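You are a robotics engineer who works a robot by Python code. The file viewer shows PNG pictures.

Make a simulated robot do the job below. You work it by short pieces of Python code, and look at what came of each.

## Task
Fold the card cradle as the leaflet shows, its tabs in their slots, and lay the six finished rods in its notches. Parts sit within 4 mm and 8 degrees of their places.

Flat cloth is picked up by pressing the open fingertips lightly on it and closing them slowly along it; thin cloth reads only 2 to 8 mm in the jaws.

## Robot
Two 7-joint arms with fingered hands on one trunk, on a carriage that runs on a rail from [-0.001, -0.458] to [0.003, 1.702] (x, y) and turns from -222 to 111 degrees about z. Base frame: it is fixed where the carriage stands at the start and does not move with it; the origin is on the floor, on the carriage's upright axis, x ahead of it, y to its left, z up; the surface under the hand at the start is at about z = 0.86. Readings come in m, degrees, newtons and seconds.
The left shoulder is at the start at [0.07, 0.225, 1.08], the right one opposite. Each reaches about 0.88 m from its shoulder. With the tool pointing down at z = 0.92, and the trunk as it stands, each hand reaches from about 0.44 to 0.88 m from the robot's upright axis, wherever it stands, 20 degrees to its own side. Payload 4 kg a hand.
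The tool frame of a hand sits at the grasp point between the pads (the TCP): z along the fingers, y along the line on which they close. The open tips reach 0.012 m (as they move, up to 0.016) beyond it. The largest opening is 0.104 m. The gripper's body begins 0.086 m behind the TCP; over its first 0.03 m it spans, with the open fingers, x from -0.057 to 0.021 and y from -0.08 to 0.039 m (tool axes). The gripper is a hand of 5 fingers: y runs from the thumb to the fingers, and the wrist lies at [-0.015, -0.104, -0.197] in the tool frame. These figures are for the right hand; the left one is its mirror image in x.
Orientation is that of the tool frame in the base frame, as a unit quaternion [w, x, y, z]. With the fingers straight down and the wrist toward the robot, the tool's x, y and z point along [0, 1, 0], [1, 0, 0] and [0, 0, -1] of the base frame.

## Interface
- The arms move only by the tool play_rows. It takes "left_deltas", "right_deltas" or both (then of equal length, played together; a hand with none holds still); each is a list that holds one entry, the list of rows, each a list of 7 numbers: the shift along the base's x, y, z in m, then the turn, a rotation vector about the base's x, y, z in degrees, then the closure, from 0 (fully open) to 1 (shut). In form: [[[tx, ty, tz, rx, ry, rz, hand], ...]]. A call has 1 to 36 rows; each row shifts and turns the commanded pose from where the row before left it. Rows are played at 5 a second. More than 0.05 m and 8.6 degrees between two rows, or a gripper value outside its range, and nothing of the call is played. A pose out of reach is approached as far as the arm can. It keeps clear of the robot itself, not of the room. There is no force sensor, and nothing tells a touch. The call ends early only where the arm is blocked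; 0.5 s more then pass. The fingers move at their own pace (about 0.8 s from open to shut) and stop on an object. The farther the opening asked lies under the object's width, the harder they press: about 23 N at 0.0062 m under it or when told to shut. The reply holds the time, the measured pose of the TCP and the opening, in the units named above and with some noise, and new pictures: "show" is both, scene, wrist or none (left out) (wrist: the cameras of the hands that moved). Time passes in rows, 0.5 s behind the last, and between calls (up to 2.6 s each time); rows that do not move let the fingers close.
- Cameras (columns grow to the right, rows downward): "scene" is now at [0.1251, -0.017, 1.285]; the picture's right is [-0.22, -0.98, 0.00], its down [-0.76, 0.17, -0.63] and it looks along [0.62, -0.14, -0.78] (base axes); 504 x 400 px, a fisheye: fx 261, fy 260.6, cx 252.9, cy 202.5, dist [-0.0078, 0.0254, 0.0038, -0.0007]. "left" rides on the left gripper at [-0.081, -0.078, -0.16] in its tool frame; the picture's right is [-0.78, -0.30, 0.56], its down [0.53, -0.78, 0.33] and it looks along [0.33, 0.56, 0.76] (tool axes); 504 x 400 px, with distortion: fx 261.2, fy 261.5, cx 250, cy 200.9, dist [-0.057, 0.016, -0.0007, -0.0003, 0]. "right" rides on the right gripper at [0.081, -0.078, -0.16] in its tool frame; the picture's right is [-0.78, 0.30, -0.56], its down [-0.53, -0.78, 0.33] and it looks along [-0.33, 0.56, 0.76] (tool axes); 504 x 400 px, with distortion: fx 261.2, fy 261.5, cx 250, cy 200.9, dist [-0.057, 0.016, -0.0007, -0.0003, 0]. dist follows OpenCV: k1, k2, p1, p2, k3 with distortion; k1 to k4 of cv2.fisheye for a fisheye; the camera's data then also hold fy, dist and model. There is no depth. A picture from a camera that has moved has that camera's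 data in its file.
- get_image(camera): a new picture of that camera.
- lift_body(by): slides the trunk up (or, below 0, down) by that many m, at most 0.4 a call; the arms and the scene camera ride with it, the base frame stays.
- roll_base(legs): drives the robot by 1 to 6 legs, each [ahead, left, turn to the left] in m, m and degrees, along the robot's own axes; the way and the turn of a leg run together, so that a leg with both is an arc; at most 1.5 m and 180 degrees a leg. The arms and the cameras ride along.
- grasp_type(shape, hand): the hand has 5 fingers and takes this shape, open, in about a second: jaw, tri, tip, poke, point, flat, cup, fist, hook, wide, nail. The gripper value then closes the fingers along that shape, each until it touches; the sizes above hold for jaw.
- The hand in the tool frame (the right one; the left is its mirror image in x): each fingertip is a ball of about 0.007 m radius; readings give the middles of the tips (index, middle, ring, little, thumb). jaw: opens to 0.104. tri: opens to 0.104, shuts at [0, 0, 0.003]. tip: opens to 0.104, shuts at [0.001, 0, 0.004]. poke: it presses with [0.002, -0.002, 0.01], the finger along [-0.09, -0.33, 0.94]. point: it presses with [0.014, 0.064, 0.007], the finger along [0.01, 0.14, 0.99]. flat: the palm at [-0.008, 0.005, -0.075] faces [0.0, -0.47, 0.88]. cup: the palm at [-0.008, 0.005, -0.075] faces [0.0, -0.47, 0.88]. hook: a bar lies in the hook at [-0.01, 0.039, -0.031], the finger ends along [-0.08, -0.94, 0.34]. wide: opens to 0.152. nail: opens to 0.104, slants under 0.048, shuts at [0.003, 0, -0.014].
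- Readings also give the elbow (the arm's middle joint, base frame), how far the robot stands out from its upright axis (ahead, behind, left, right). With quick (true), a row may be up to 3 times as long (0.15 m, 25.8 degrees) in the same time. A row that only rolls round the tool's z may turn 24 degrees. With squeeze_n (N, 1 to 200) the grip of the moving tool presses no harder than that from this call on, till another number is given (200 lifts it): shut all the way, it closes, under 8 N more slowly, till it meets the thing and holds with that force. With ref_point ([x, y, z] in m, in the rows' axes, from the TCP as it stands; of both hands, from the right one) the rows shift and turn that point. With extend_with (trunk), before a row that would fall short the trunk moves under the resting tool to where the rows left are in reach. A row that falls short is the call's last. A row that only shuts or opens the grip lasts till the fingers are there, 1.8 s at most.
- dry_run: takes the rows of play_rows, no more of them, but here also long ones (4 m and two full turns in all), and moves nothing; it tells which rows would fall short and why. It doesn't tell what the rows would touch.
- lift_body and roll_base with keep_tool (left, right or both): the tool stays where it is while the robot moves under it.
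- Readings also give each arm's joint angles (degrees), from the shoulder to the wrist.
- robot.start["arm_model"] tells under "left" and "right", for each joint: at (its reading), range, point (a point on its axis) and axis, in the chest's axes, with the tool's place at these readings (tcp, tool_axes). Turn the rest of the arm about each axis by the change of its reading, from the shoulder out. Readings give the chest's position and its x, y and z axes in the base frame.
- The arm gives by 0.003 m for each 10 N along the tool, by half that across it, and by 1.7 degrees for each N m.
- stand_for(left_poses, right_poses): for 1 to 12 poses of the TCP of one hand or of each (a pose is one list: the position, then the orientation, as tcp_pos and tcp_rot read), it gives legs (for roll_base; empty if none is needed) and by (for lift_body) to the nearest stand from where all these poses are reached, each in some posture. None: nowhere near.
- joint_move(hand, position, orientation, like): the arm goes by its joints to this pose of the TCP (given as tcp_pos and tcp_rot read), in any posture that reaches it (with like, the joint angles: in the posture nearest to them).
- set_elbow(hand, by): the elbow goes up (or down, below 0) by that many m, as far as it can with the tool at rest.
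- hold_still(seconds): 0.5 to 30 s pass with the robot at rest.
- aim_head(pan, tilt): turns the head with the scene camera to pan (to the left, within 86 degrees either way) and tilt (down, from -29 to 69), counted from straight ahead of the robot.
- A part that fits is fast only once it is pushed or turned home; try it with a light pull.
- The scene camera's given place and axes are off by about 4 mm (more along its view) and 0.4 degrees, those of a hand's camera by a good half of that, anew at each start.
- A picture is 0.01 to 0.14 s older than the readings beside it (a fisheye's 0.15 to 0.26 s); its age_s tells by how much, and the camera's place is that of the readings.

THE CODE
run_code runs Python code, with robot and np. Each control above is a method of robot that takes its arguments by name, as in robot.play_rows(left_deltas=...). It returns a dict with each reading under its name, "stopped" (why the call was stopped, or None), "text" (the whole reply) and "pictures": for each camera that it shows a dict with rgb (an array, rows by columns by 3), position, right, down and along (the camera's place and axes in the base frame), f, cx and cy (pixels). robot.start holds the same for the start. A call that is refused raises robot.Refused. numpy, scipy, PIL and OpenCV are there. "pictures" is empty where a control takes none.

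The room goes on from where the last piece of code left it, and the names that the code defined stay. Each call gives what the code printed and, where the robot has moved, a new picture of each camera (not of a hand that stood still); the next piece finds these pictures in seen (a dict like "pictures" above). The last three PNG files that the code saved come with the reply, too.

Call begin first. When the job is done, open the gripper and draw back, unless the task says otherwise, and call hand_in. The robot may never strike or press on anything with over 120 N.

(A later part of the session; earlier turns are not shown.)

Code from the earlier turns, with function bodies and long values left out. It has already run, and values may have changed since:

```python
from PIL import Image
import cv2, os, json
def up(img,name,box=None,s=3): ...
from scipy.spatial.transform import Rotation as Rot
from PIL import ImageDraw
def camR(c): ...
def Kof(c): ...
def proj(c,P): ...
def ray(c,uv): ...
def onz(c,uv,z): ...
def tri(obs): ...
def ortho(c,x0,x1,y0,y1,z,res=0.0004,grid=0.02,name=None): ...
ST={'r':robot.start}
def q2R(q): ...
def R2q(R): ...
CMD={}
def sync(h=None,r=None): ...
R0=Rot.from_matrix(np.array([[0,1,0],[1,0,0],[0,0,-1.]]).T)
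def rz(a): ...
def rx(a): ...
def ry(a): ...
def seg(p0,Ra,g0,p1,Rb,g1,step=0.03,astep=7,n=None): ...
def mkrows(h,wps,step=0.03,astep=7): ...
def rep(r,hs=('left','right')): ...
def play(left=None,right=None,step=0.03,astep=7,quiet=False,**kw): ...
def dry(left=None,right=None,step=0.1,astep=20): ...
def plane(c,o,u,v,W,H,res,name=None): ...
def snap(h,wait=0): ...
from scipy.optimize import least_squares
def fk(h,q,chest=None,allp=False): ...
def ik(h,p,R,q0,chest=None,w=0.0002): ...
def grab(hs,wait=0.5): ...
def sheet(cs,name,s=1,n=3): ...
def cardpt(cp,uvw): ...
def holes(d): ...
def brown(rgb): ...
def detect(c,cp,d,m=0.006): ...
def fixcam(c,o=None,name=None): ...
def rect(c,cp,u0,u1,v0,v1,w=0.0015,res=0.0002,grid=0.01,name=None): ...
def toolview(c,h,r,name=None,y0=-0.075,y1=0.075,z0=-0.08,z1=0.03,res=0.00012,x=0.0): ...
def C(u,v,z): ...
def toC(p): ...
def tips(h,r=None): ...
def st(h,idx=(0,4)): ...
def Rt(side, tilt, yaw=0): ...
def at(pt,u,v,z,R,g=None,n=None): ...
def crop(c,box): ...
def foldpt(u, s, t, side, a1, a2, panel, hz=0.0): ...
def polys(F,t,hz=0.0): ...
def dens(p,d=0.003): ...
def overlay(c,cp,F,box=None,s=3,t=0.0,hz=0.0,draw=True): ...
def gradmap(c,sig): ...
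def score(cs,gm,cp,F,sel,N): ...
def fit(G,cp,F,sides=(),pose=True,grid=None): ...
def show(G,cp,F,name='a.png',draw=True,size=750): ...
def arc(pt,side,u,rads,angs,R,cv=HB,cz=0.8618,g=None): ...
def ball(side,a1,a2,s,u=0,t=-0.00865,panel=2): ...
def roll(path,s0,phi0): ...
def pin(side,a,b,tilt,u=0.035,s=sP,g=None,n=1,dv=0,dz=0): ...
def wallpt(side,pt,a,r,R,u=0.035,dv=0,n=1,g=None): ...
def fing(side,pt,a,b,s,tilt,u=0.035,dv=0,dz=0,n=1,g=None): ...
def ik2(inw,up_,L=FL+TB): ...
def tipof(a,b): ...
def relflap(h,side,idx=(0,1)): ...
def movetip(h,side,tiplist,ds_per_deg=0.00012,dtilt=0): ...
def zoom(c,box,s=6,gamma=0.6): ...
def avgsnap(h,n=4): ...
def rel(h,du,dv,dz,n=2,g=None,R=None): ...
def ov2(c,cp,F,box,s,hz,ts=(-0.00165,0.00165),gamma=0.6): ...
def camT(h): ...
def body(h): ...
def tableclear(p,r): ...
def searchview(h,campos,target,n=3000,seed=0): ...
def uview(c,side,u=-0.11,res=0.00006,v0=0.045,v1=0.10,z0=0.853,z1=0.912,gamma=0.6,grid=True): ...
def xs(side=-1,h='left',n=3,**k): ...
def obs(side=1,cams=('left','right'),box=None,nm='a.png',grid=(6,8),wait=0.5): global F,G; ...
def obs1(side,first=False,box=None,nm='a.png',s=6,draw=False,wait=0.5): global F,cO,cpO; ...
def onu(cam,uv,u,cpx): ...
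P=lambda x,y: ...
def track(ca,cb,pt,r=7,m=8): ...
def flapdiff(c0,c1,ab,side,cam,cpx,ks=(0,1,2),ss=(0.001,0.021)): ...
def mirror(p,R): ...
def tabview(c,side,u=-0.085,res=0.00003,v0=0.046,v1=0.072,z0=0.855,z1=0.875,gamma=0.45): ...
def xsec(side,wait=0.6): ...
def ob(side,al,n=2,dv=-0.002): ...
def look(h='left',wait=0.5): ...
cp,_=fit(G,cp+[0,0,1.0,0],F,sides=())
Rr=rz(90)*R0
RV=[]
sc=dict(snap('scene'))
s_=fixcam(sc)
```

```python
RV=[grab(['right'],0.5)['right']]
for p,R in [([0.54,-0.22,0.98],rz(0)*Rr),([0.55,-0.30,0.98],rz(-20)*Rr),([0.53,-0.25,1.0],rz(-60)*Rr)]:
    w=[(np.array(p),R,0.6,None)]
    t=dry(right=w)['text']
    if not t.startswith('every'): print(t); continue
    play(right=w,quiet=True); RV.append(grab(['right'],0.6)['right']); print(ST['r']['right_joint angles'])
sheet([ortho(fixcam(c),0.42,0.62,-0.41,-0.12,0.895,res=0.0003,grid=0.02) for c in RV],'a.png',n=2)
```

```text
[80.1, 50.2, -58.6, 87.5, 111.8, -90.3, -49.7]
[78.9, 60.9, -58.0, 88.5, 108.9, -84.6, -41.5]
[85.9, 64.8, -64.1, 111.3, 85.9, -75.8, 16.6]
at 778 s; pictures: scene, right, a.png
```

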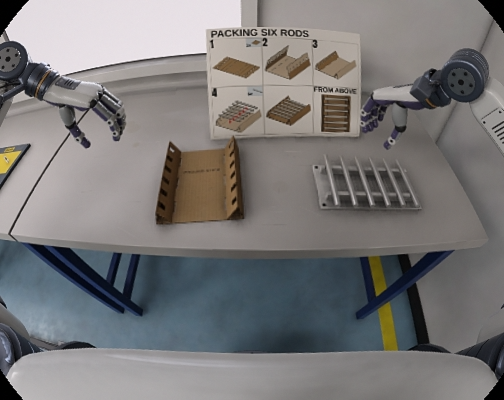

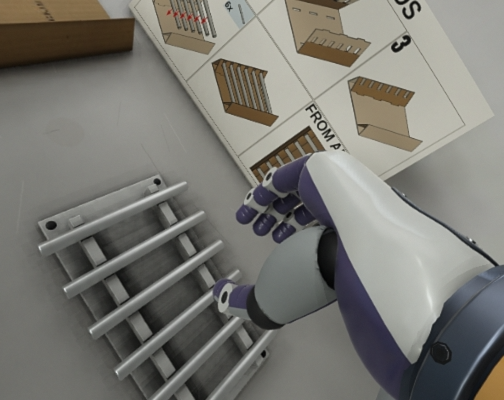

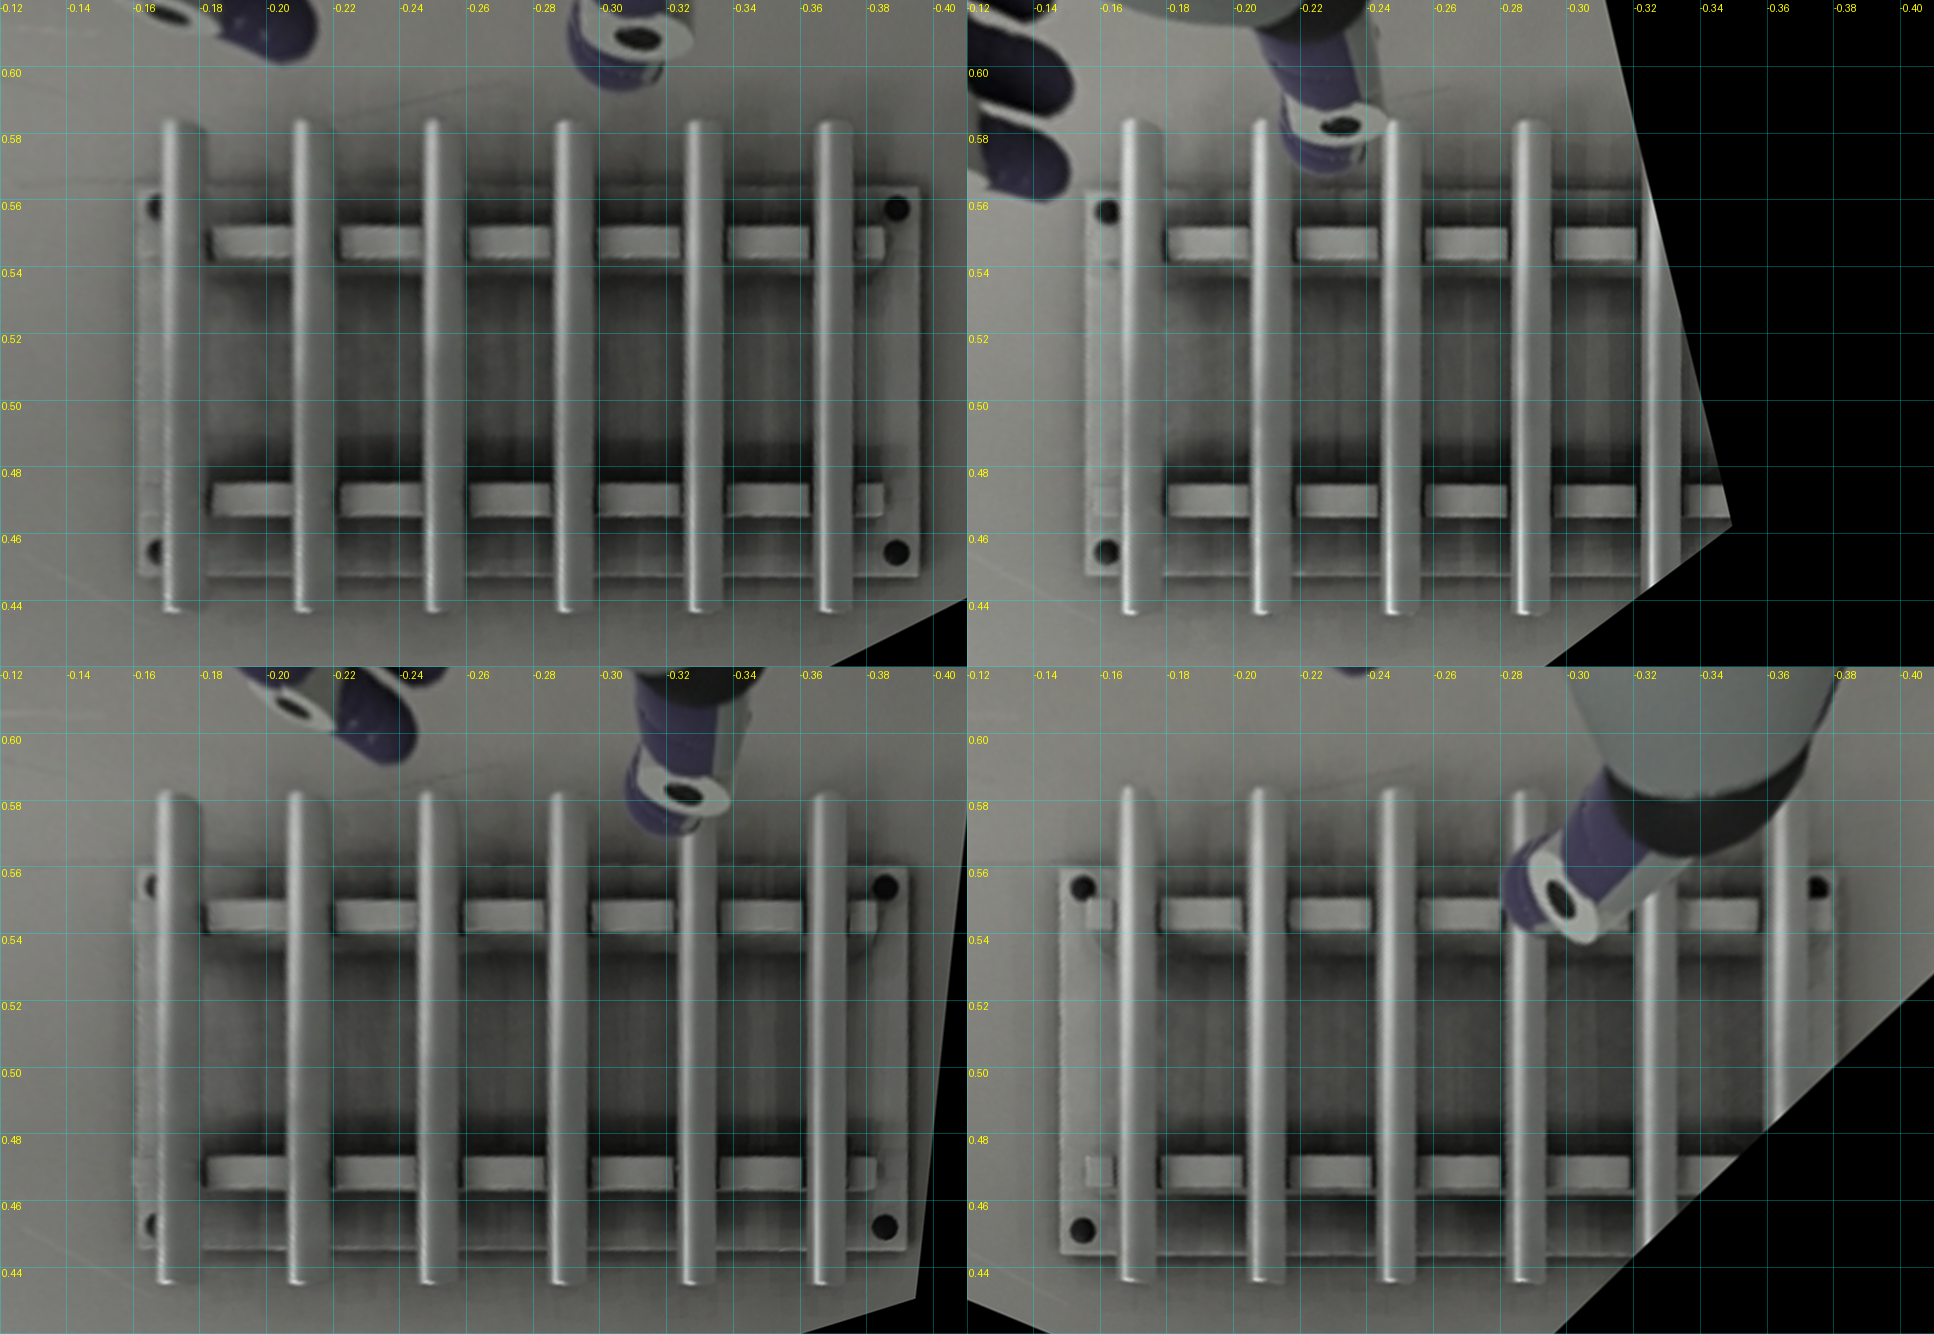

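```python
def orthoarr(c,xs_,ys_,z):
    X,Y=np.meshgrid(xs_,ys_,indexing='ij'); uv=proj(fixcam(c),np.stack([X,Y,0*X+z],-1)).astype(np.float32)
    return cv2.remap(cv2.cvtColor(c['rgb'],cv2.COLOR_RGB2GRAY).astype(np.float32),uv[...,0],uv[...,1],cv2.INTER_CUBIC)
ys_=np.arange(-0.15,-0.39,-0.0001); rows=[]
for i,c in enumerate(RV):
    A=orthoarr(c,np.r_[np.arange(0.478,0.488,0.001),np.arange(0.52,0.535,0.001)],ys_,0.895).mean(0); g=np.gradient(cv2.GaussianBlur(A[None],(0,0),3)[0])
    cpos=fixcam(c)['position']; out=[]
    for k in range(6):
        y0=-0.174-0.039*k; m=np.where(abs(ys_-y0-0.0065)<0.0045)[0]; 
        if A[m].min()<1: continue
        # left edge: first strong rise
        gl=g[m]; j=m[np.argmax(gl)]
        m2=np.where(abs(ys_-ys_[j]+0.0125)<0.003)[0]; j2=m2[np.argmin(g[m2])]
        out.append((k,round(ys_[j]*1000,1),round(ys_[j2]*1000,1))); rows.append((i,k,ys_[j],ys_[j2]))
    print(cpos.round(3),out)
def res(x):
    y0,pt,z,r=x[:4]; e=[]
    for i,k,a,b in rows:
        if k==0: continue
        cpos=fixcam(RV[i])['position']
        for yy,sg in((a,1),(b,-1)):
            d=np.array([yy-cpos[1],0.895-cpos[2]]); d/=np.linalg.norm(d); n=np.array([-d[1],d[0]])
            e.append((np.array([y0-pt*k-cpos[1],z-cpos[2]])@n+sg*r)*1000)
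    return np.array(e)
s=least_squares(res,[-0.17,0.04,0.89,0.006],loss='soft_l1',x_scale=0.001); print(s.x,s.fun.round(1))
```

```text
[ 0.46  -0.357  1.177] [(0, np.float64(-169.1), np.float64(-180.9)), (1, np.float64(-208.0), np.float64(-220.6)), (2, np.float64(-247.1), np.float64(-259.2)), (3, np.float64(-286.4), np.float64(-297.9)), (4, np.float64(-325.1), np.float64(-336.8)), (5, np.float64(-364.0), np.float64(-375.7))]
[ 0.465 -0.292  1.137] [(0, np.float64(-166.7), np.float64(-178.0)), (1, np.float64(-205.1), np.float64(-217.1)), (2, np.float64(-244.1), np.float64(-256.0)), (3, np.float64(-283.2), np.float64(-295.0)), (4, np.float64(-322.2), np.float64(-334.0))]
[ 0.452 -0.342  1.135] [(0, np.float64(-167.3), np.float64(-179.2)), (1, np.float64(-206.1), np.float64(-218.8)), (2, np.float64(-245.4), np.float64(-257.3)), (3, np.float64(-284.3), np.float64(-296.0)), (4, np.float64(-323.2), np.float64(-334.8)), (5, np.float64(-362.0), np.float64(-373.7))]
[ 0.429 -0.222  1.156] [(0, np.float64(-166.0), np.float64(-176.6)), (1, np.float64(-203.8), np.float64(-215.4)), (2, np.float64(-242.7), np.float64(-254.4)), (3, np.float64(-283.8), np.float64(-293.6)), (4, np.float64(-322.9), np.float64(-332.8)), (5, np.float64(-358.7), np.float64(-372.0))]
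[-0.1692  0.04    0.8879  0.0058] [ 1.4  1.3  1.2  1.2  1.3  1.1  0.8  1.   0.6  0.8 -0.5 -0.5 -0.6 -0.3 -0.6 -0.1 -0.4 -0.1 -0.4 -0.6 -0.4 -0.7 -0.7 -0.7 -0.9 -0.7 -1.  -0.7 -0.1
  0.1 -0.2  0.1  2.1  0.1  2.3  0.  -0.4 -0.1]
at 778 s; pictures: none, as the robot has not moved
```

```python
ROD=dict(x=0.5098,y0=-0.1692,pt=0.040,z=0.888,L=0.148)
def rodp(k,dz=0): return np.array([ROD['x']-0.005,ROD['y0']-ROD['pt']*k,ROD['z']+0.0025+dz])
def cyl(d,c,A,B,r,box,s,col=(0,255,0,200)):
    c=fixcam(c); A=np.array(A);B=np.array(B); ax=(B-A)/np.linalg.norm(B-A); n=np.cross(ax,A-c['position']); n/=np.linalg.norm(n); m=np.cross(ax,n)
    T=lambda P:[tuple(x) for x in (proj(c,P)+0.5-np.array(box[:2]))*s]
    th=np.linspace(0,2*np.pi,25)[:,None]; t=np.linspace(0,1,12)[:,None]
    for E in(A,B): d.line(T(E+r*(np.cos(th)*n+np.sin(th)*m)),fill=col)
    for sg in(-1,1): d.line(T(A+(B-A)*t+sg*r*n),fill=col)
def rackview(c,ks,box=(0,0,504,400),s=3):
    z=zoom(c,box,s,0.8); d=ImageDraw.Draw(z,'RGBA')
    for k in ks:
        y=ROD['y0']-ROD['pt']*k; cyl(d,c,[ROD['x']-ROD['L']/2,y,ROD['z']],[ROD['x']+ROD['L']/2,y,ROD['z']],0.006,box,s)
    return z
w=[(rodp(0,0.08),Rr,0.78,None),(rodp(0,0.022),Rr,0.78,4)]
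print(dry(right=w+[(rodp(0),Rr,0.78,None)])['text'][:400])
play(right=w); c=grab(['right'],0.6)['right']; rackview(c,range(6)).save('a.png'); print(np.round(tips('right'),4))
```

```text
every row is in reach
right fingertips at the last pose, as now bent (base frame): [[0.5, -0.141, 0.887], [0.517, -0.141, 0.887], [0.534, -0.14, 0.891], [0.549, -0.139, 0.903], [0.506, -0.198, 0.888]]
right p [ 0.5037 -0.168   0.914 ] err_mm [-1.1  1.2  1.5] rot [-0.1 -0.5  0.1] w 0.0219 J [74.1, 52.0, -63.2, 100.8, 108.0, -78.4, -43.7] elb [0.2882, -0.4791, 1.0293]
[[ 0.497  -0.1496  0.9098]
 [ 0.5146 -0.1493  0.91  ]
 [ 0.5319 -0.1484  0.9145]
 [ 0.5453 -0.146   0.9265]
 [ 0.5036 -0.1876  0.9107]]
at 782 s; pictures: scene, right, a.png
```

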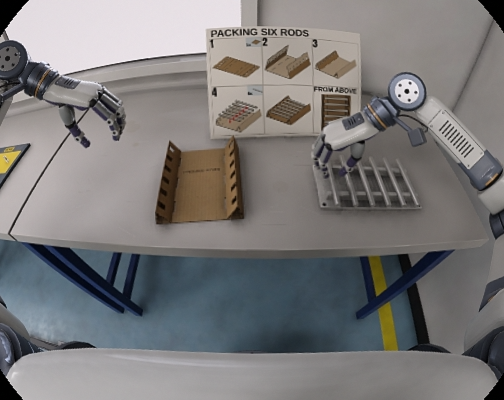

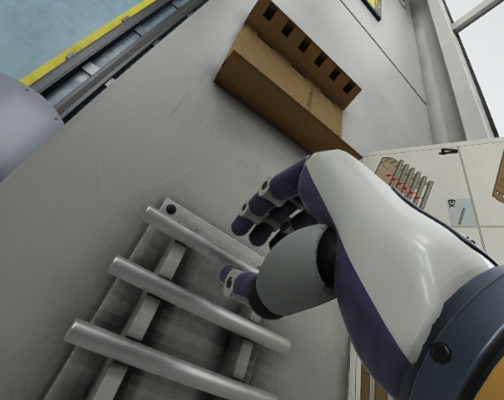

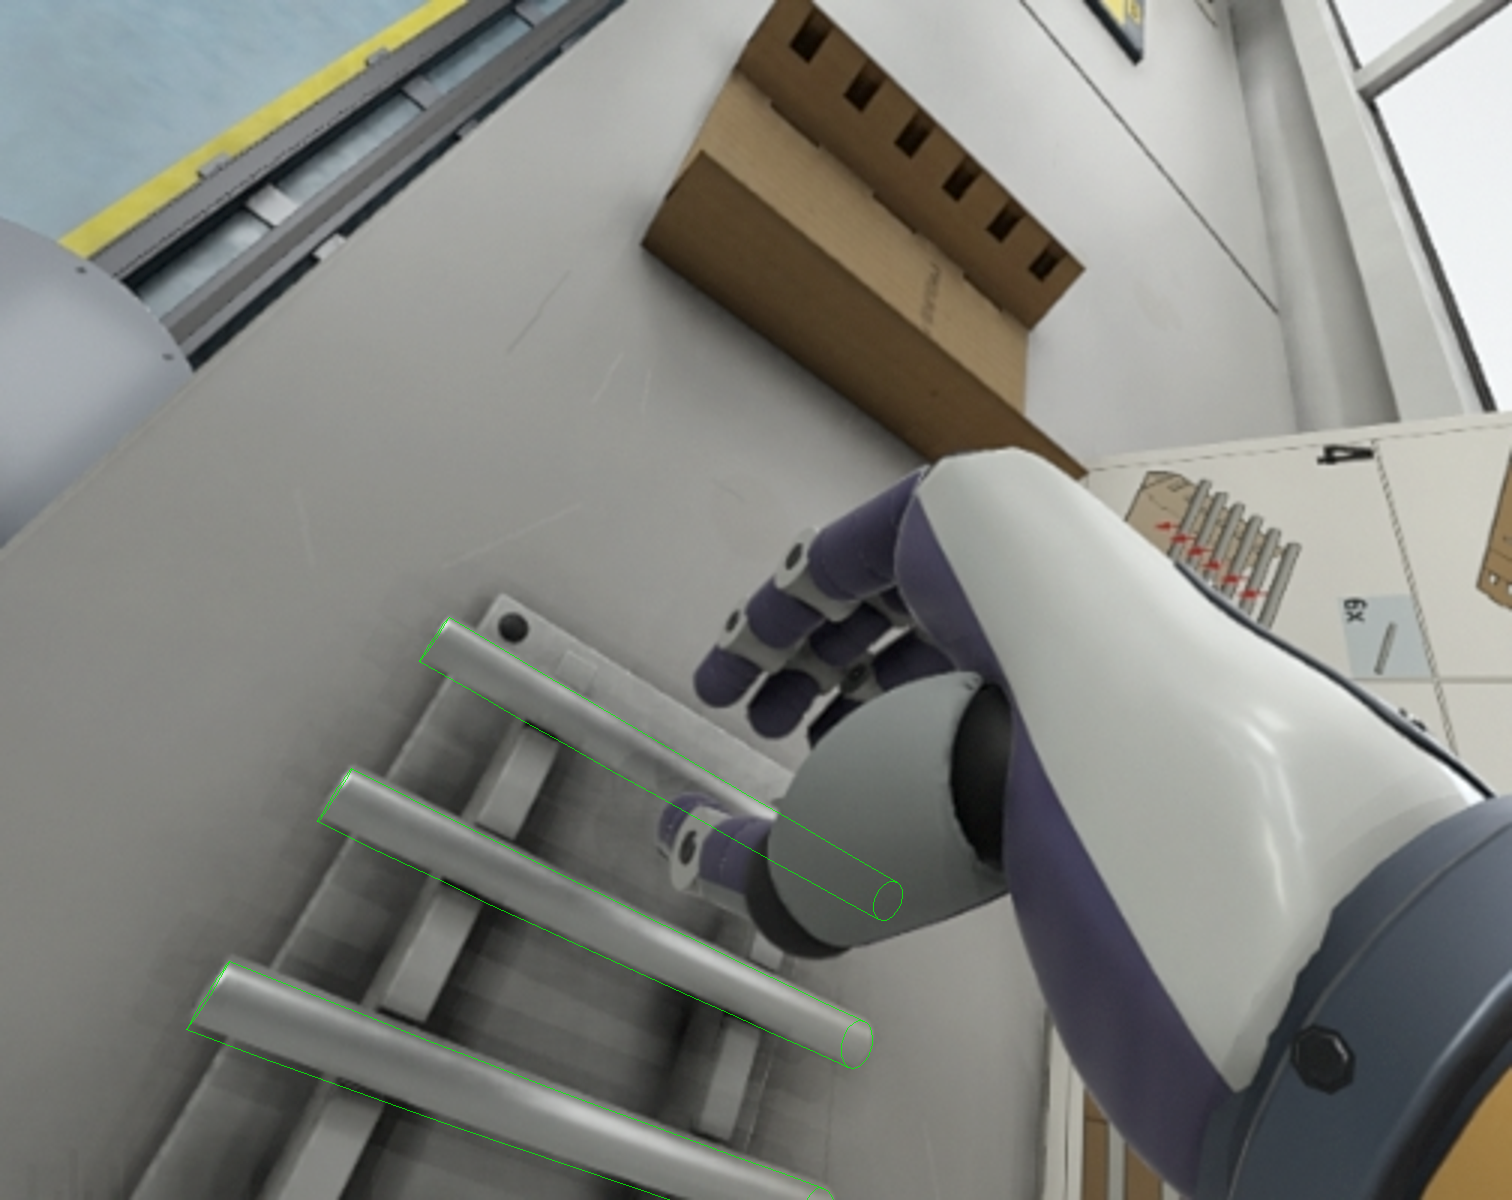

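```python
sync('right')
play(right=[(rodp(0,0.010),Rr,0.78,3),(rodp(0,0),Rr,0.78,3)])
c0=grab(['right'],0.5)['right']
play(right=[(CMD['right']['p'],None,1.0,1),(CMD['right']['p'],None,1.0,3)],squeeze_n=15)
c1=grab(['right'],0.5)['right']; print(np.round(np.array(ST['r']['right_fingertips'])*1000,1).tolist())
bxh=(110,150,330,320)
sheet([rackview(c0,range(2),bxh,4.4),rackview(c1,range(2),bxh,4.4)],'a.png',n=2)
```

```text
right p [ 0.5051 -0.1687  0.8899] err_mm [ 0.3  0.5 -0.6] rot [-0.2  0.1  0.1] w 0.0219 J [71.4, 52.1, -63.8, 100.5, 106.7, -76.7, -45.3] elb [0.2857, -0.4808, 1.0165]
right p [ 0.5051 -0.1682  0.8896] err_mm [ 0.3  1.  -0.9] rot [-0.2  0.1  0.3] w 0.0064 J [71.4, 52.1, -63.8, 100.4, 106.8, -76.8, -45.5] elb [0.2863, -0.4768, 1.0165]
[[5.1, 8.4, 4.4], [-11.5, 10.1, 4.2], [-27.6, 9.0, 1.3], [-42.0, 5.5, -12.0], [0.7, -11.1, 2.0]]
at 787 s; pictures: scene, right, a.png
```

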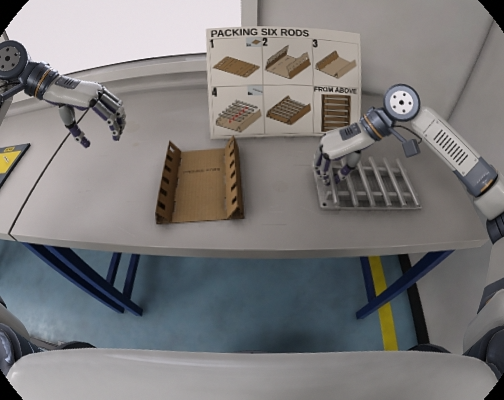

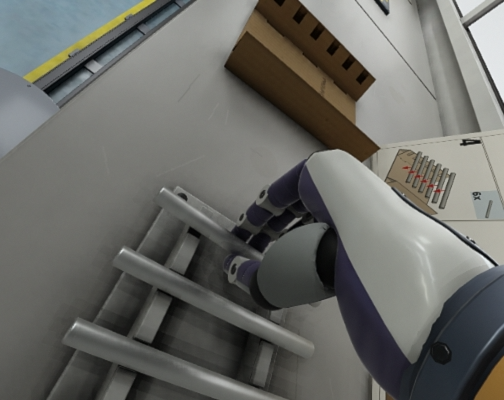

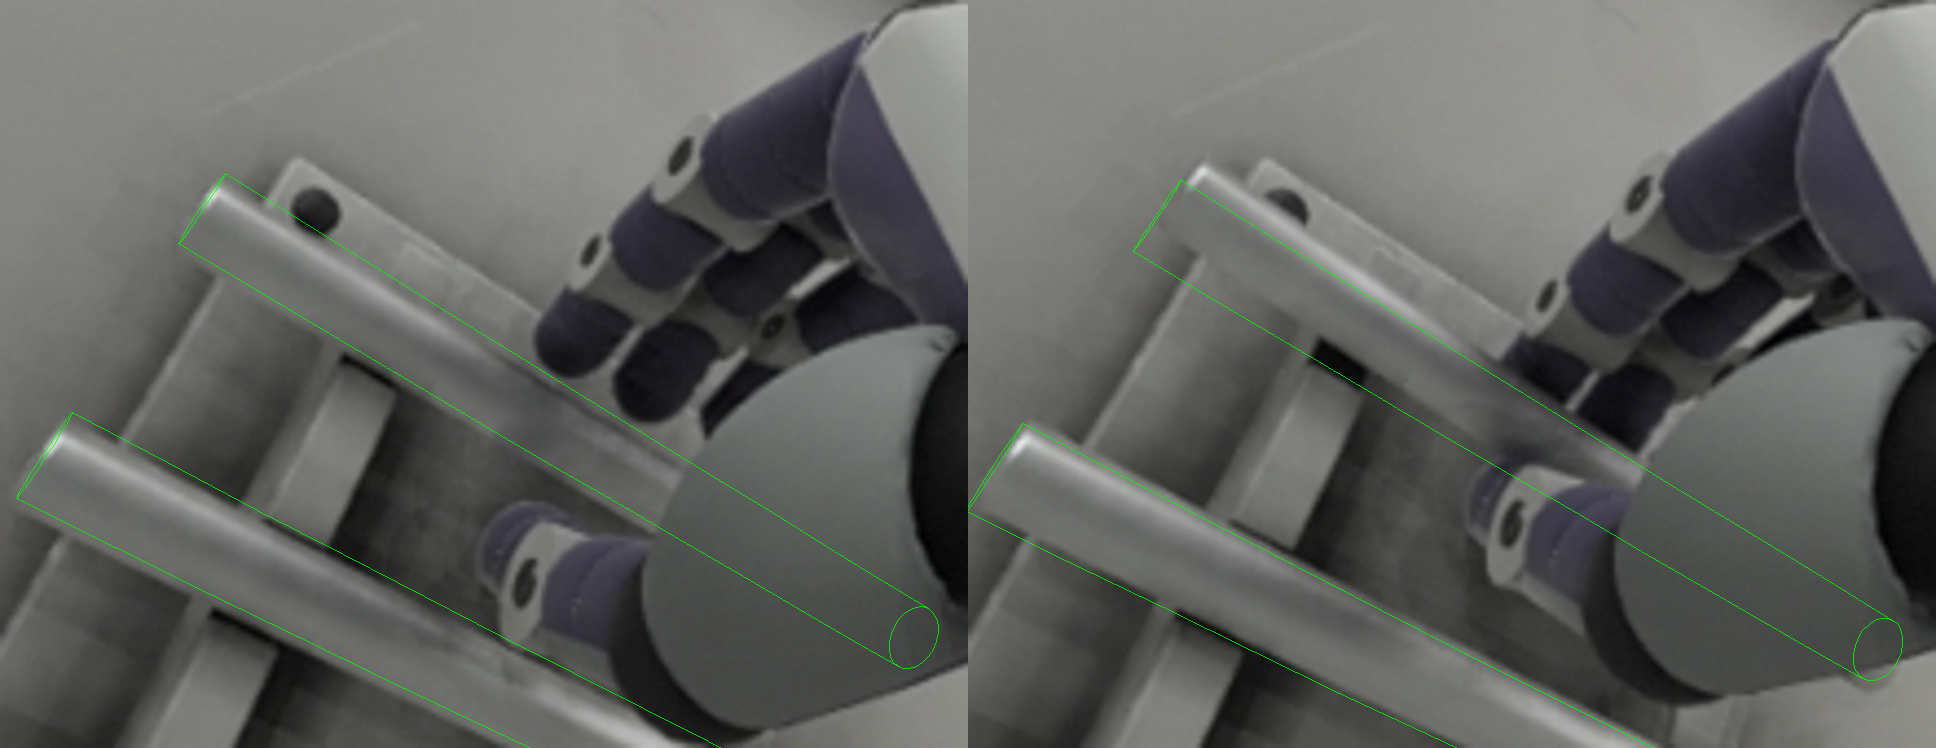

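```python
play(right=[(rodp(0,0.012),Rr,None,3),(rodp(0,0.07),Rr,None,4)])
c2=grab(['right'],0.8)['right']; print(np.round(np.array(ST['r']['right_fingertips'])*1000,1).tolist())
sheet([zoom(c1,bxh,4.4,0.8),zoom(c2,bxh,4.4,0.8)],'a.png',n=2)
```

```text
right p [ 0.5085 -0.1709  0.9594] err_mm [ 3.7 -1.7 -1.1] rot [-0.1  0.1  0.1] w 0.0039 J [78.1, 50.3, -60.3, 98.3, 110.3, -84.0, -41.4] elb [0.2964, -0.4721, 1.0418]
[[5.5, 5.6, 2.4], [-10.2, 5.0, 1.7], [-26.9, 5.0, -0.7], [-42.7, 5.3, -12.4], [-0.4, -2.9, -0.4]]
at 789 s; pictures: scene, right, a.png
```

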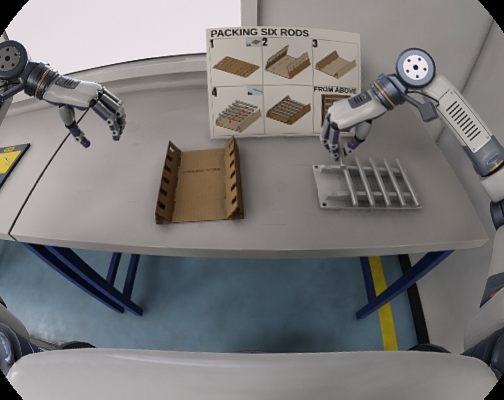

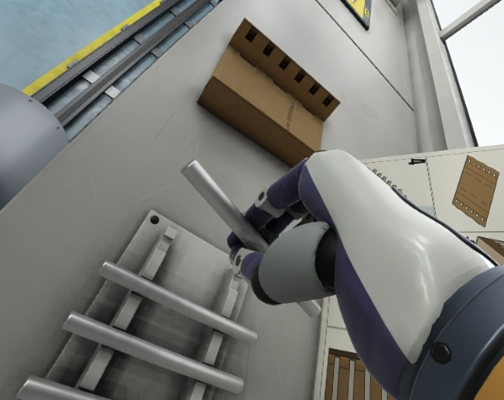

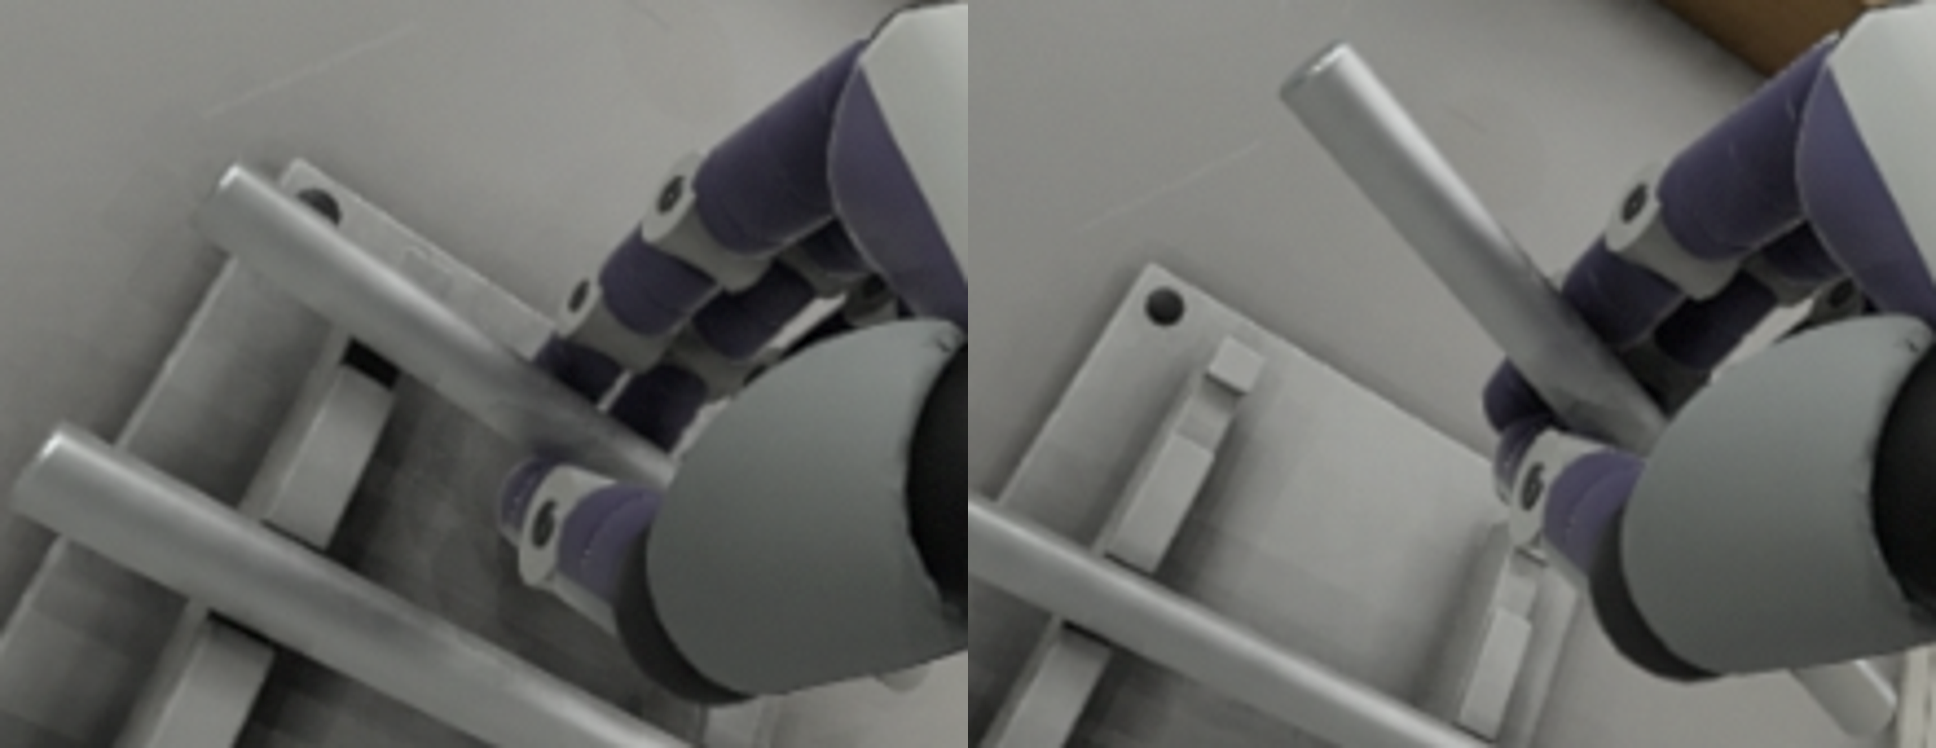

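```python
G=grab(['scene','left','right'],1.0)
sheet([zoom(G['right'],(150,130,350,330),4.5,0.8),zoom(G['scene'],(300,110,390,200),10,0.8),zoom(G['left'],(160,0,300,120),6.4,0.8),zoom(c2,(150,130,350,330),4.5,0.8)],'a.png',n=2)
```

```text
at 790 s; pictures: scene, a.png
```

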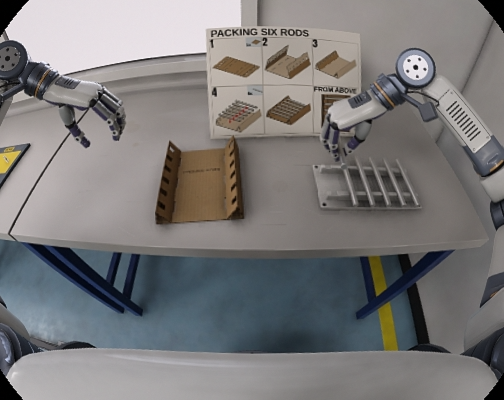

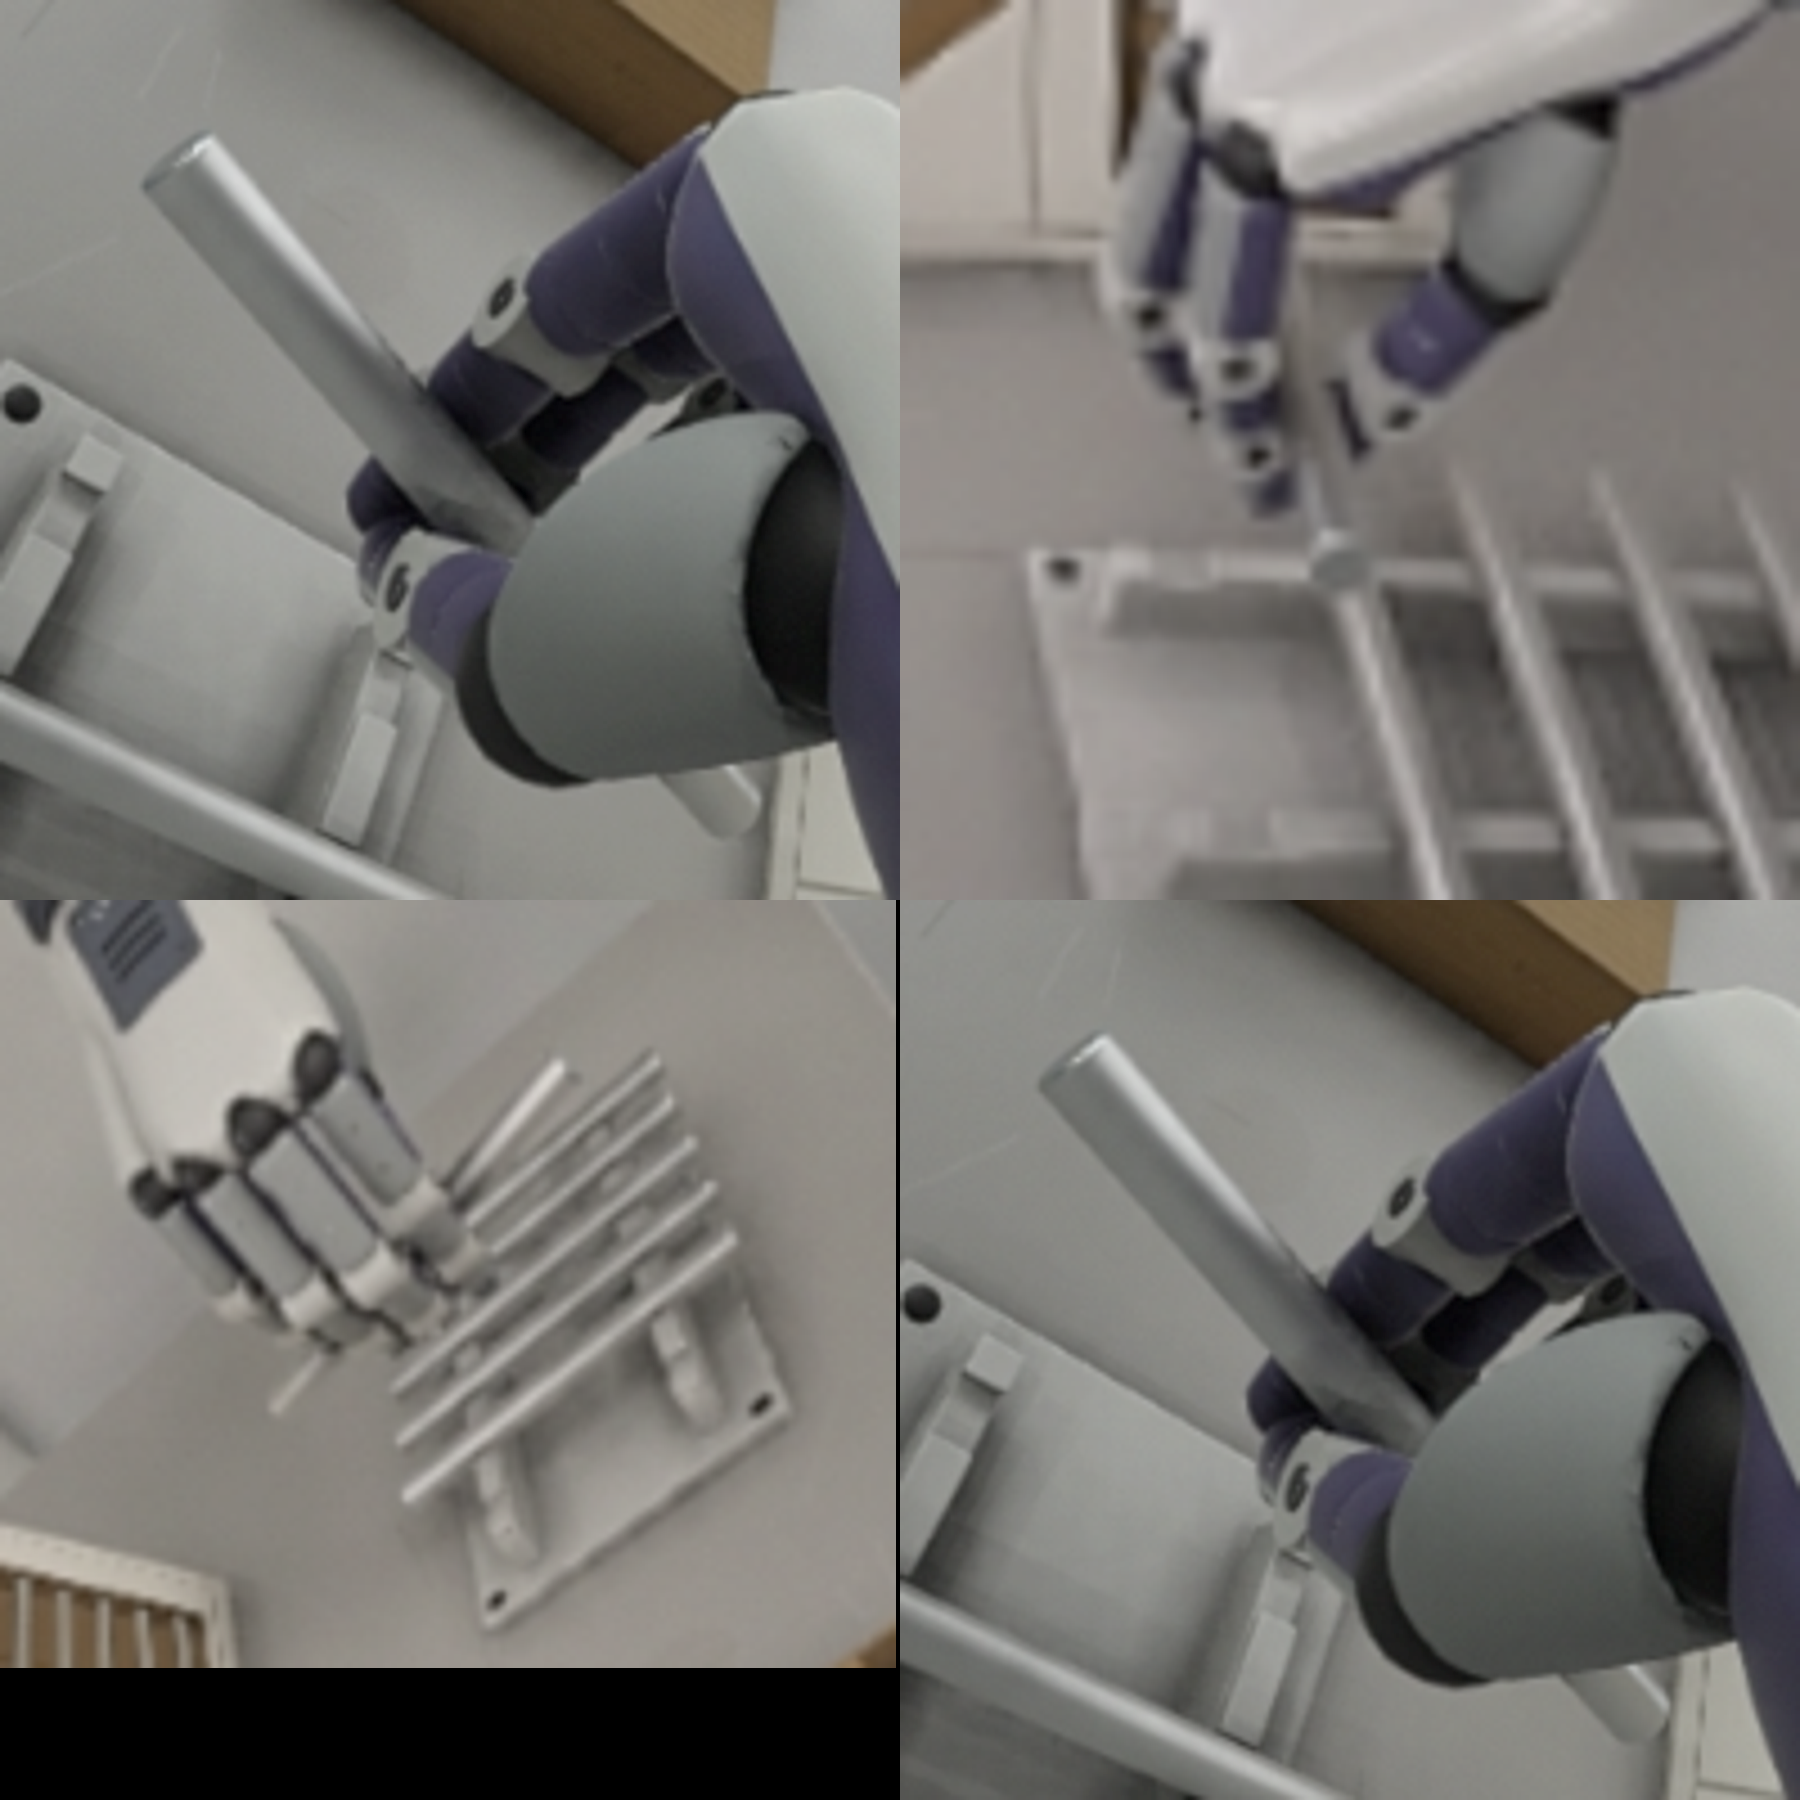

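```python
cs={k:fixcam(v) for k,v in G.items()}
h=0.5
A,e=tri([(cs['right'],(188.9-h,166-h)),(cs['scene'],(344-h,166.5-h)),(cs['left'],(248.6-h,27-h))]); print(A,e)
B,e=tri([(cs['right'],(312.2-h,309.6-h)),(cs['left'],(204.3-h,80.8-h))]); print(B,e, np.linalg.norm(A-B))
r=G['right']['r']; Rtool=q2R(r['right_tcp_rot']); ptool=np.array(r['right_tcp_pos'])
print((Rtool.inv().apply(A-ptool)*1000).round(1),(Rtool.inv().apply(B-ptool)*1000).round(1))
print(np.round(np.array(r['right_fingertips'])*1000,1).tolist(), r['right_gripper_width'])
```

```text
[ 0.4437 -0.1554  0.9873] [array([-0.8, -0.2]), array([-0.2,  0.3]), array([-0.5,  0. ])]
[ 0.5862 -0.1814  0.9545] [array([-1.3, -0.4]), array([-0.5, -0. ])] 0.14845556091338652
[ 64.7  14.1 -28.6] [-77.8 -12.1   3.7]
[[5.5, 5.6, 2.4], [-10.2, 5.0, 1.7], [-27.8, 3.7, -0.4], [-42.7, 5.3, -12.4], [-0.4, -2.9, -0.4]] 0.0039
at 790 s; pictures: none, as the robot has not moved
```

```python
def align(a,b):
    a=a/np.linalg.norm(a);b=b/np.linalg.norm(b);v=np.cross(a,b); return Rot.from_rotvec(v/max(np.linalg.norm(v),1e-12)*np.arctan2(np.linalg.norm(v),a@b))
At=Rtool.inv().apply(A-ptool);Bt=Rtool.inv().apply(B-ptool); Mt=(At+Bt)/2
Rn=align(B-A,np.array([1.,0,0]))*Rtool
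sync('right')
tgt=lambda dz:(np.array([ROD['x'],ROD['y0'],ROD['z']+dz])-Rn.apply(Mt),Rn,None,None)
print(dry(right=[tgt(0.06),tgt(0.005)])['text'][:400])
play(right=[tgt(0.06)[:3]+(8,),tgt(0.025)[:3]+(5,)])
G=grab(['scene','left','right'],0.8)
r=G['right']['r']; Rtool=q2R(r['right_tcp_rot']); ptool=np.array(r['right_tcp_pos'])
def drawrod(c,A,B,box,s,extra=()):
    z=zoom(c,box,s,0.8); d=ImageDraw.Draw(z,'RGBA'); cyl(d,c,A,B,0.006,box,s)
    for a,b in extra: cyl(d,c,a,b,0.006,box,s,(255,0,0,160))
    return z
A=ptool+Rtool.apply(At);B=ptool+Rtool.apply(Bt); print(A,B); print(tips('right').round(4))
ex=[([ROD['x']-0.074,ROD['y0']-0.04*k,ROD['z']],[ROD['x']+0.074,ROD['y0']-0.04*k,ROD['z']]) for k in (0,1)]
sheet([drawrod(G['right'],A,B,(130,130,350,350),4.1,ex),drawrod(G['scene'],A,B,(300,130,390,220),10,ex),drawrod(G['left'],A,B,(160,0,300,120),6.4,ex)],'a.png',n=2)
```

```text
every row is in reach
right fingertips at the last pose, as now bent (base frame): [[0.499, -0.166, 0.876], [0.514, -0.165, 0.88], [0.531, -0.162, 0.886], [0.541, -0.159, 0.902], [0.505, -0.174, 0.88]]
right p [ 0.5045 -0.1713  0.8995] err_mm [-1.9 -0.2  0. ] rot [ 0.1  0.3 -0.2] w 0.0039 J [70.1, 55.1, -61.0, 106.2, 104.6, -74.3, -57.0] elb [0.2734, -0.4864, 1.0183]
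[ 0.4336 -0.1691  0.9138] [ 0.5821 -0.1697  0.913 ]
[[ 0.4987 -0.1666  0.8963]
 [ 0.5137 -0.1645  0.9003]
 [ 0.5304 -0.1628  0.9061]
 [ 0.5419 -0.1588  0.921 ]
 [ 0.5052 -0.174   0.9004]]
at 794 s; pictures: scene, right, a.png
```

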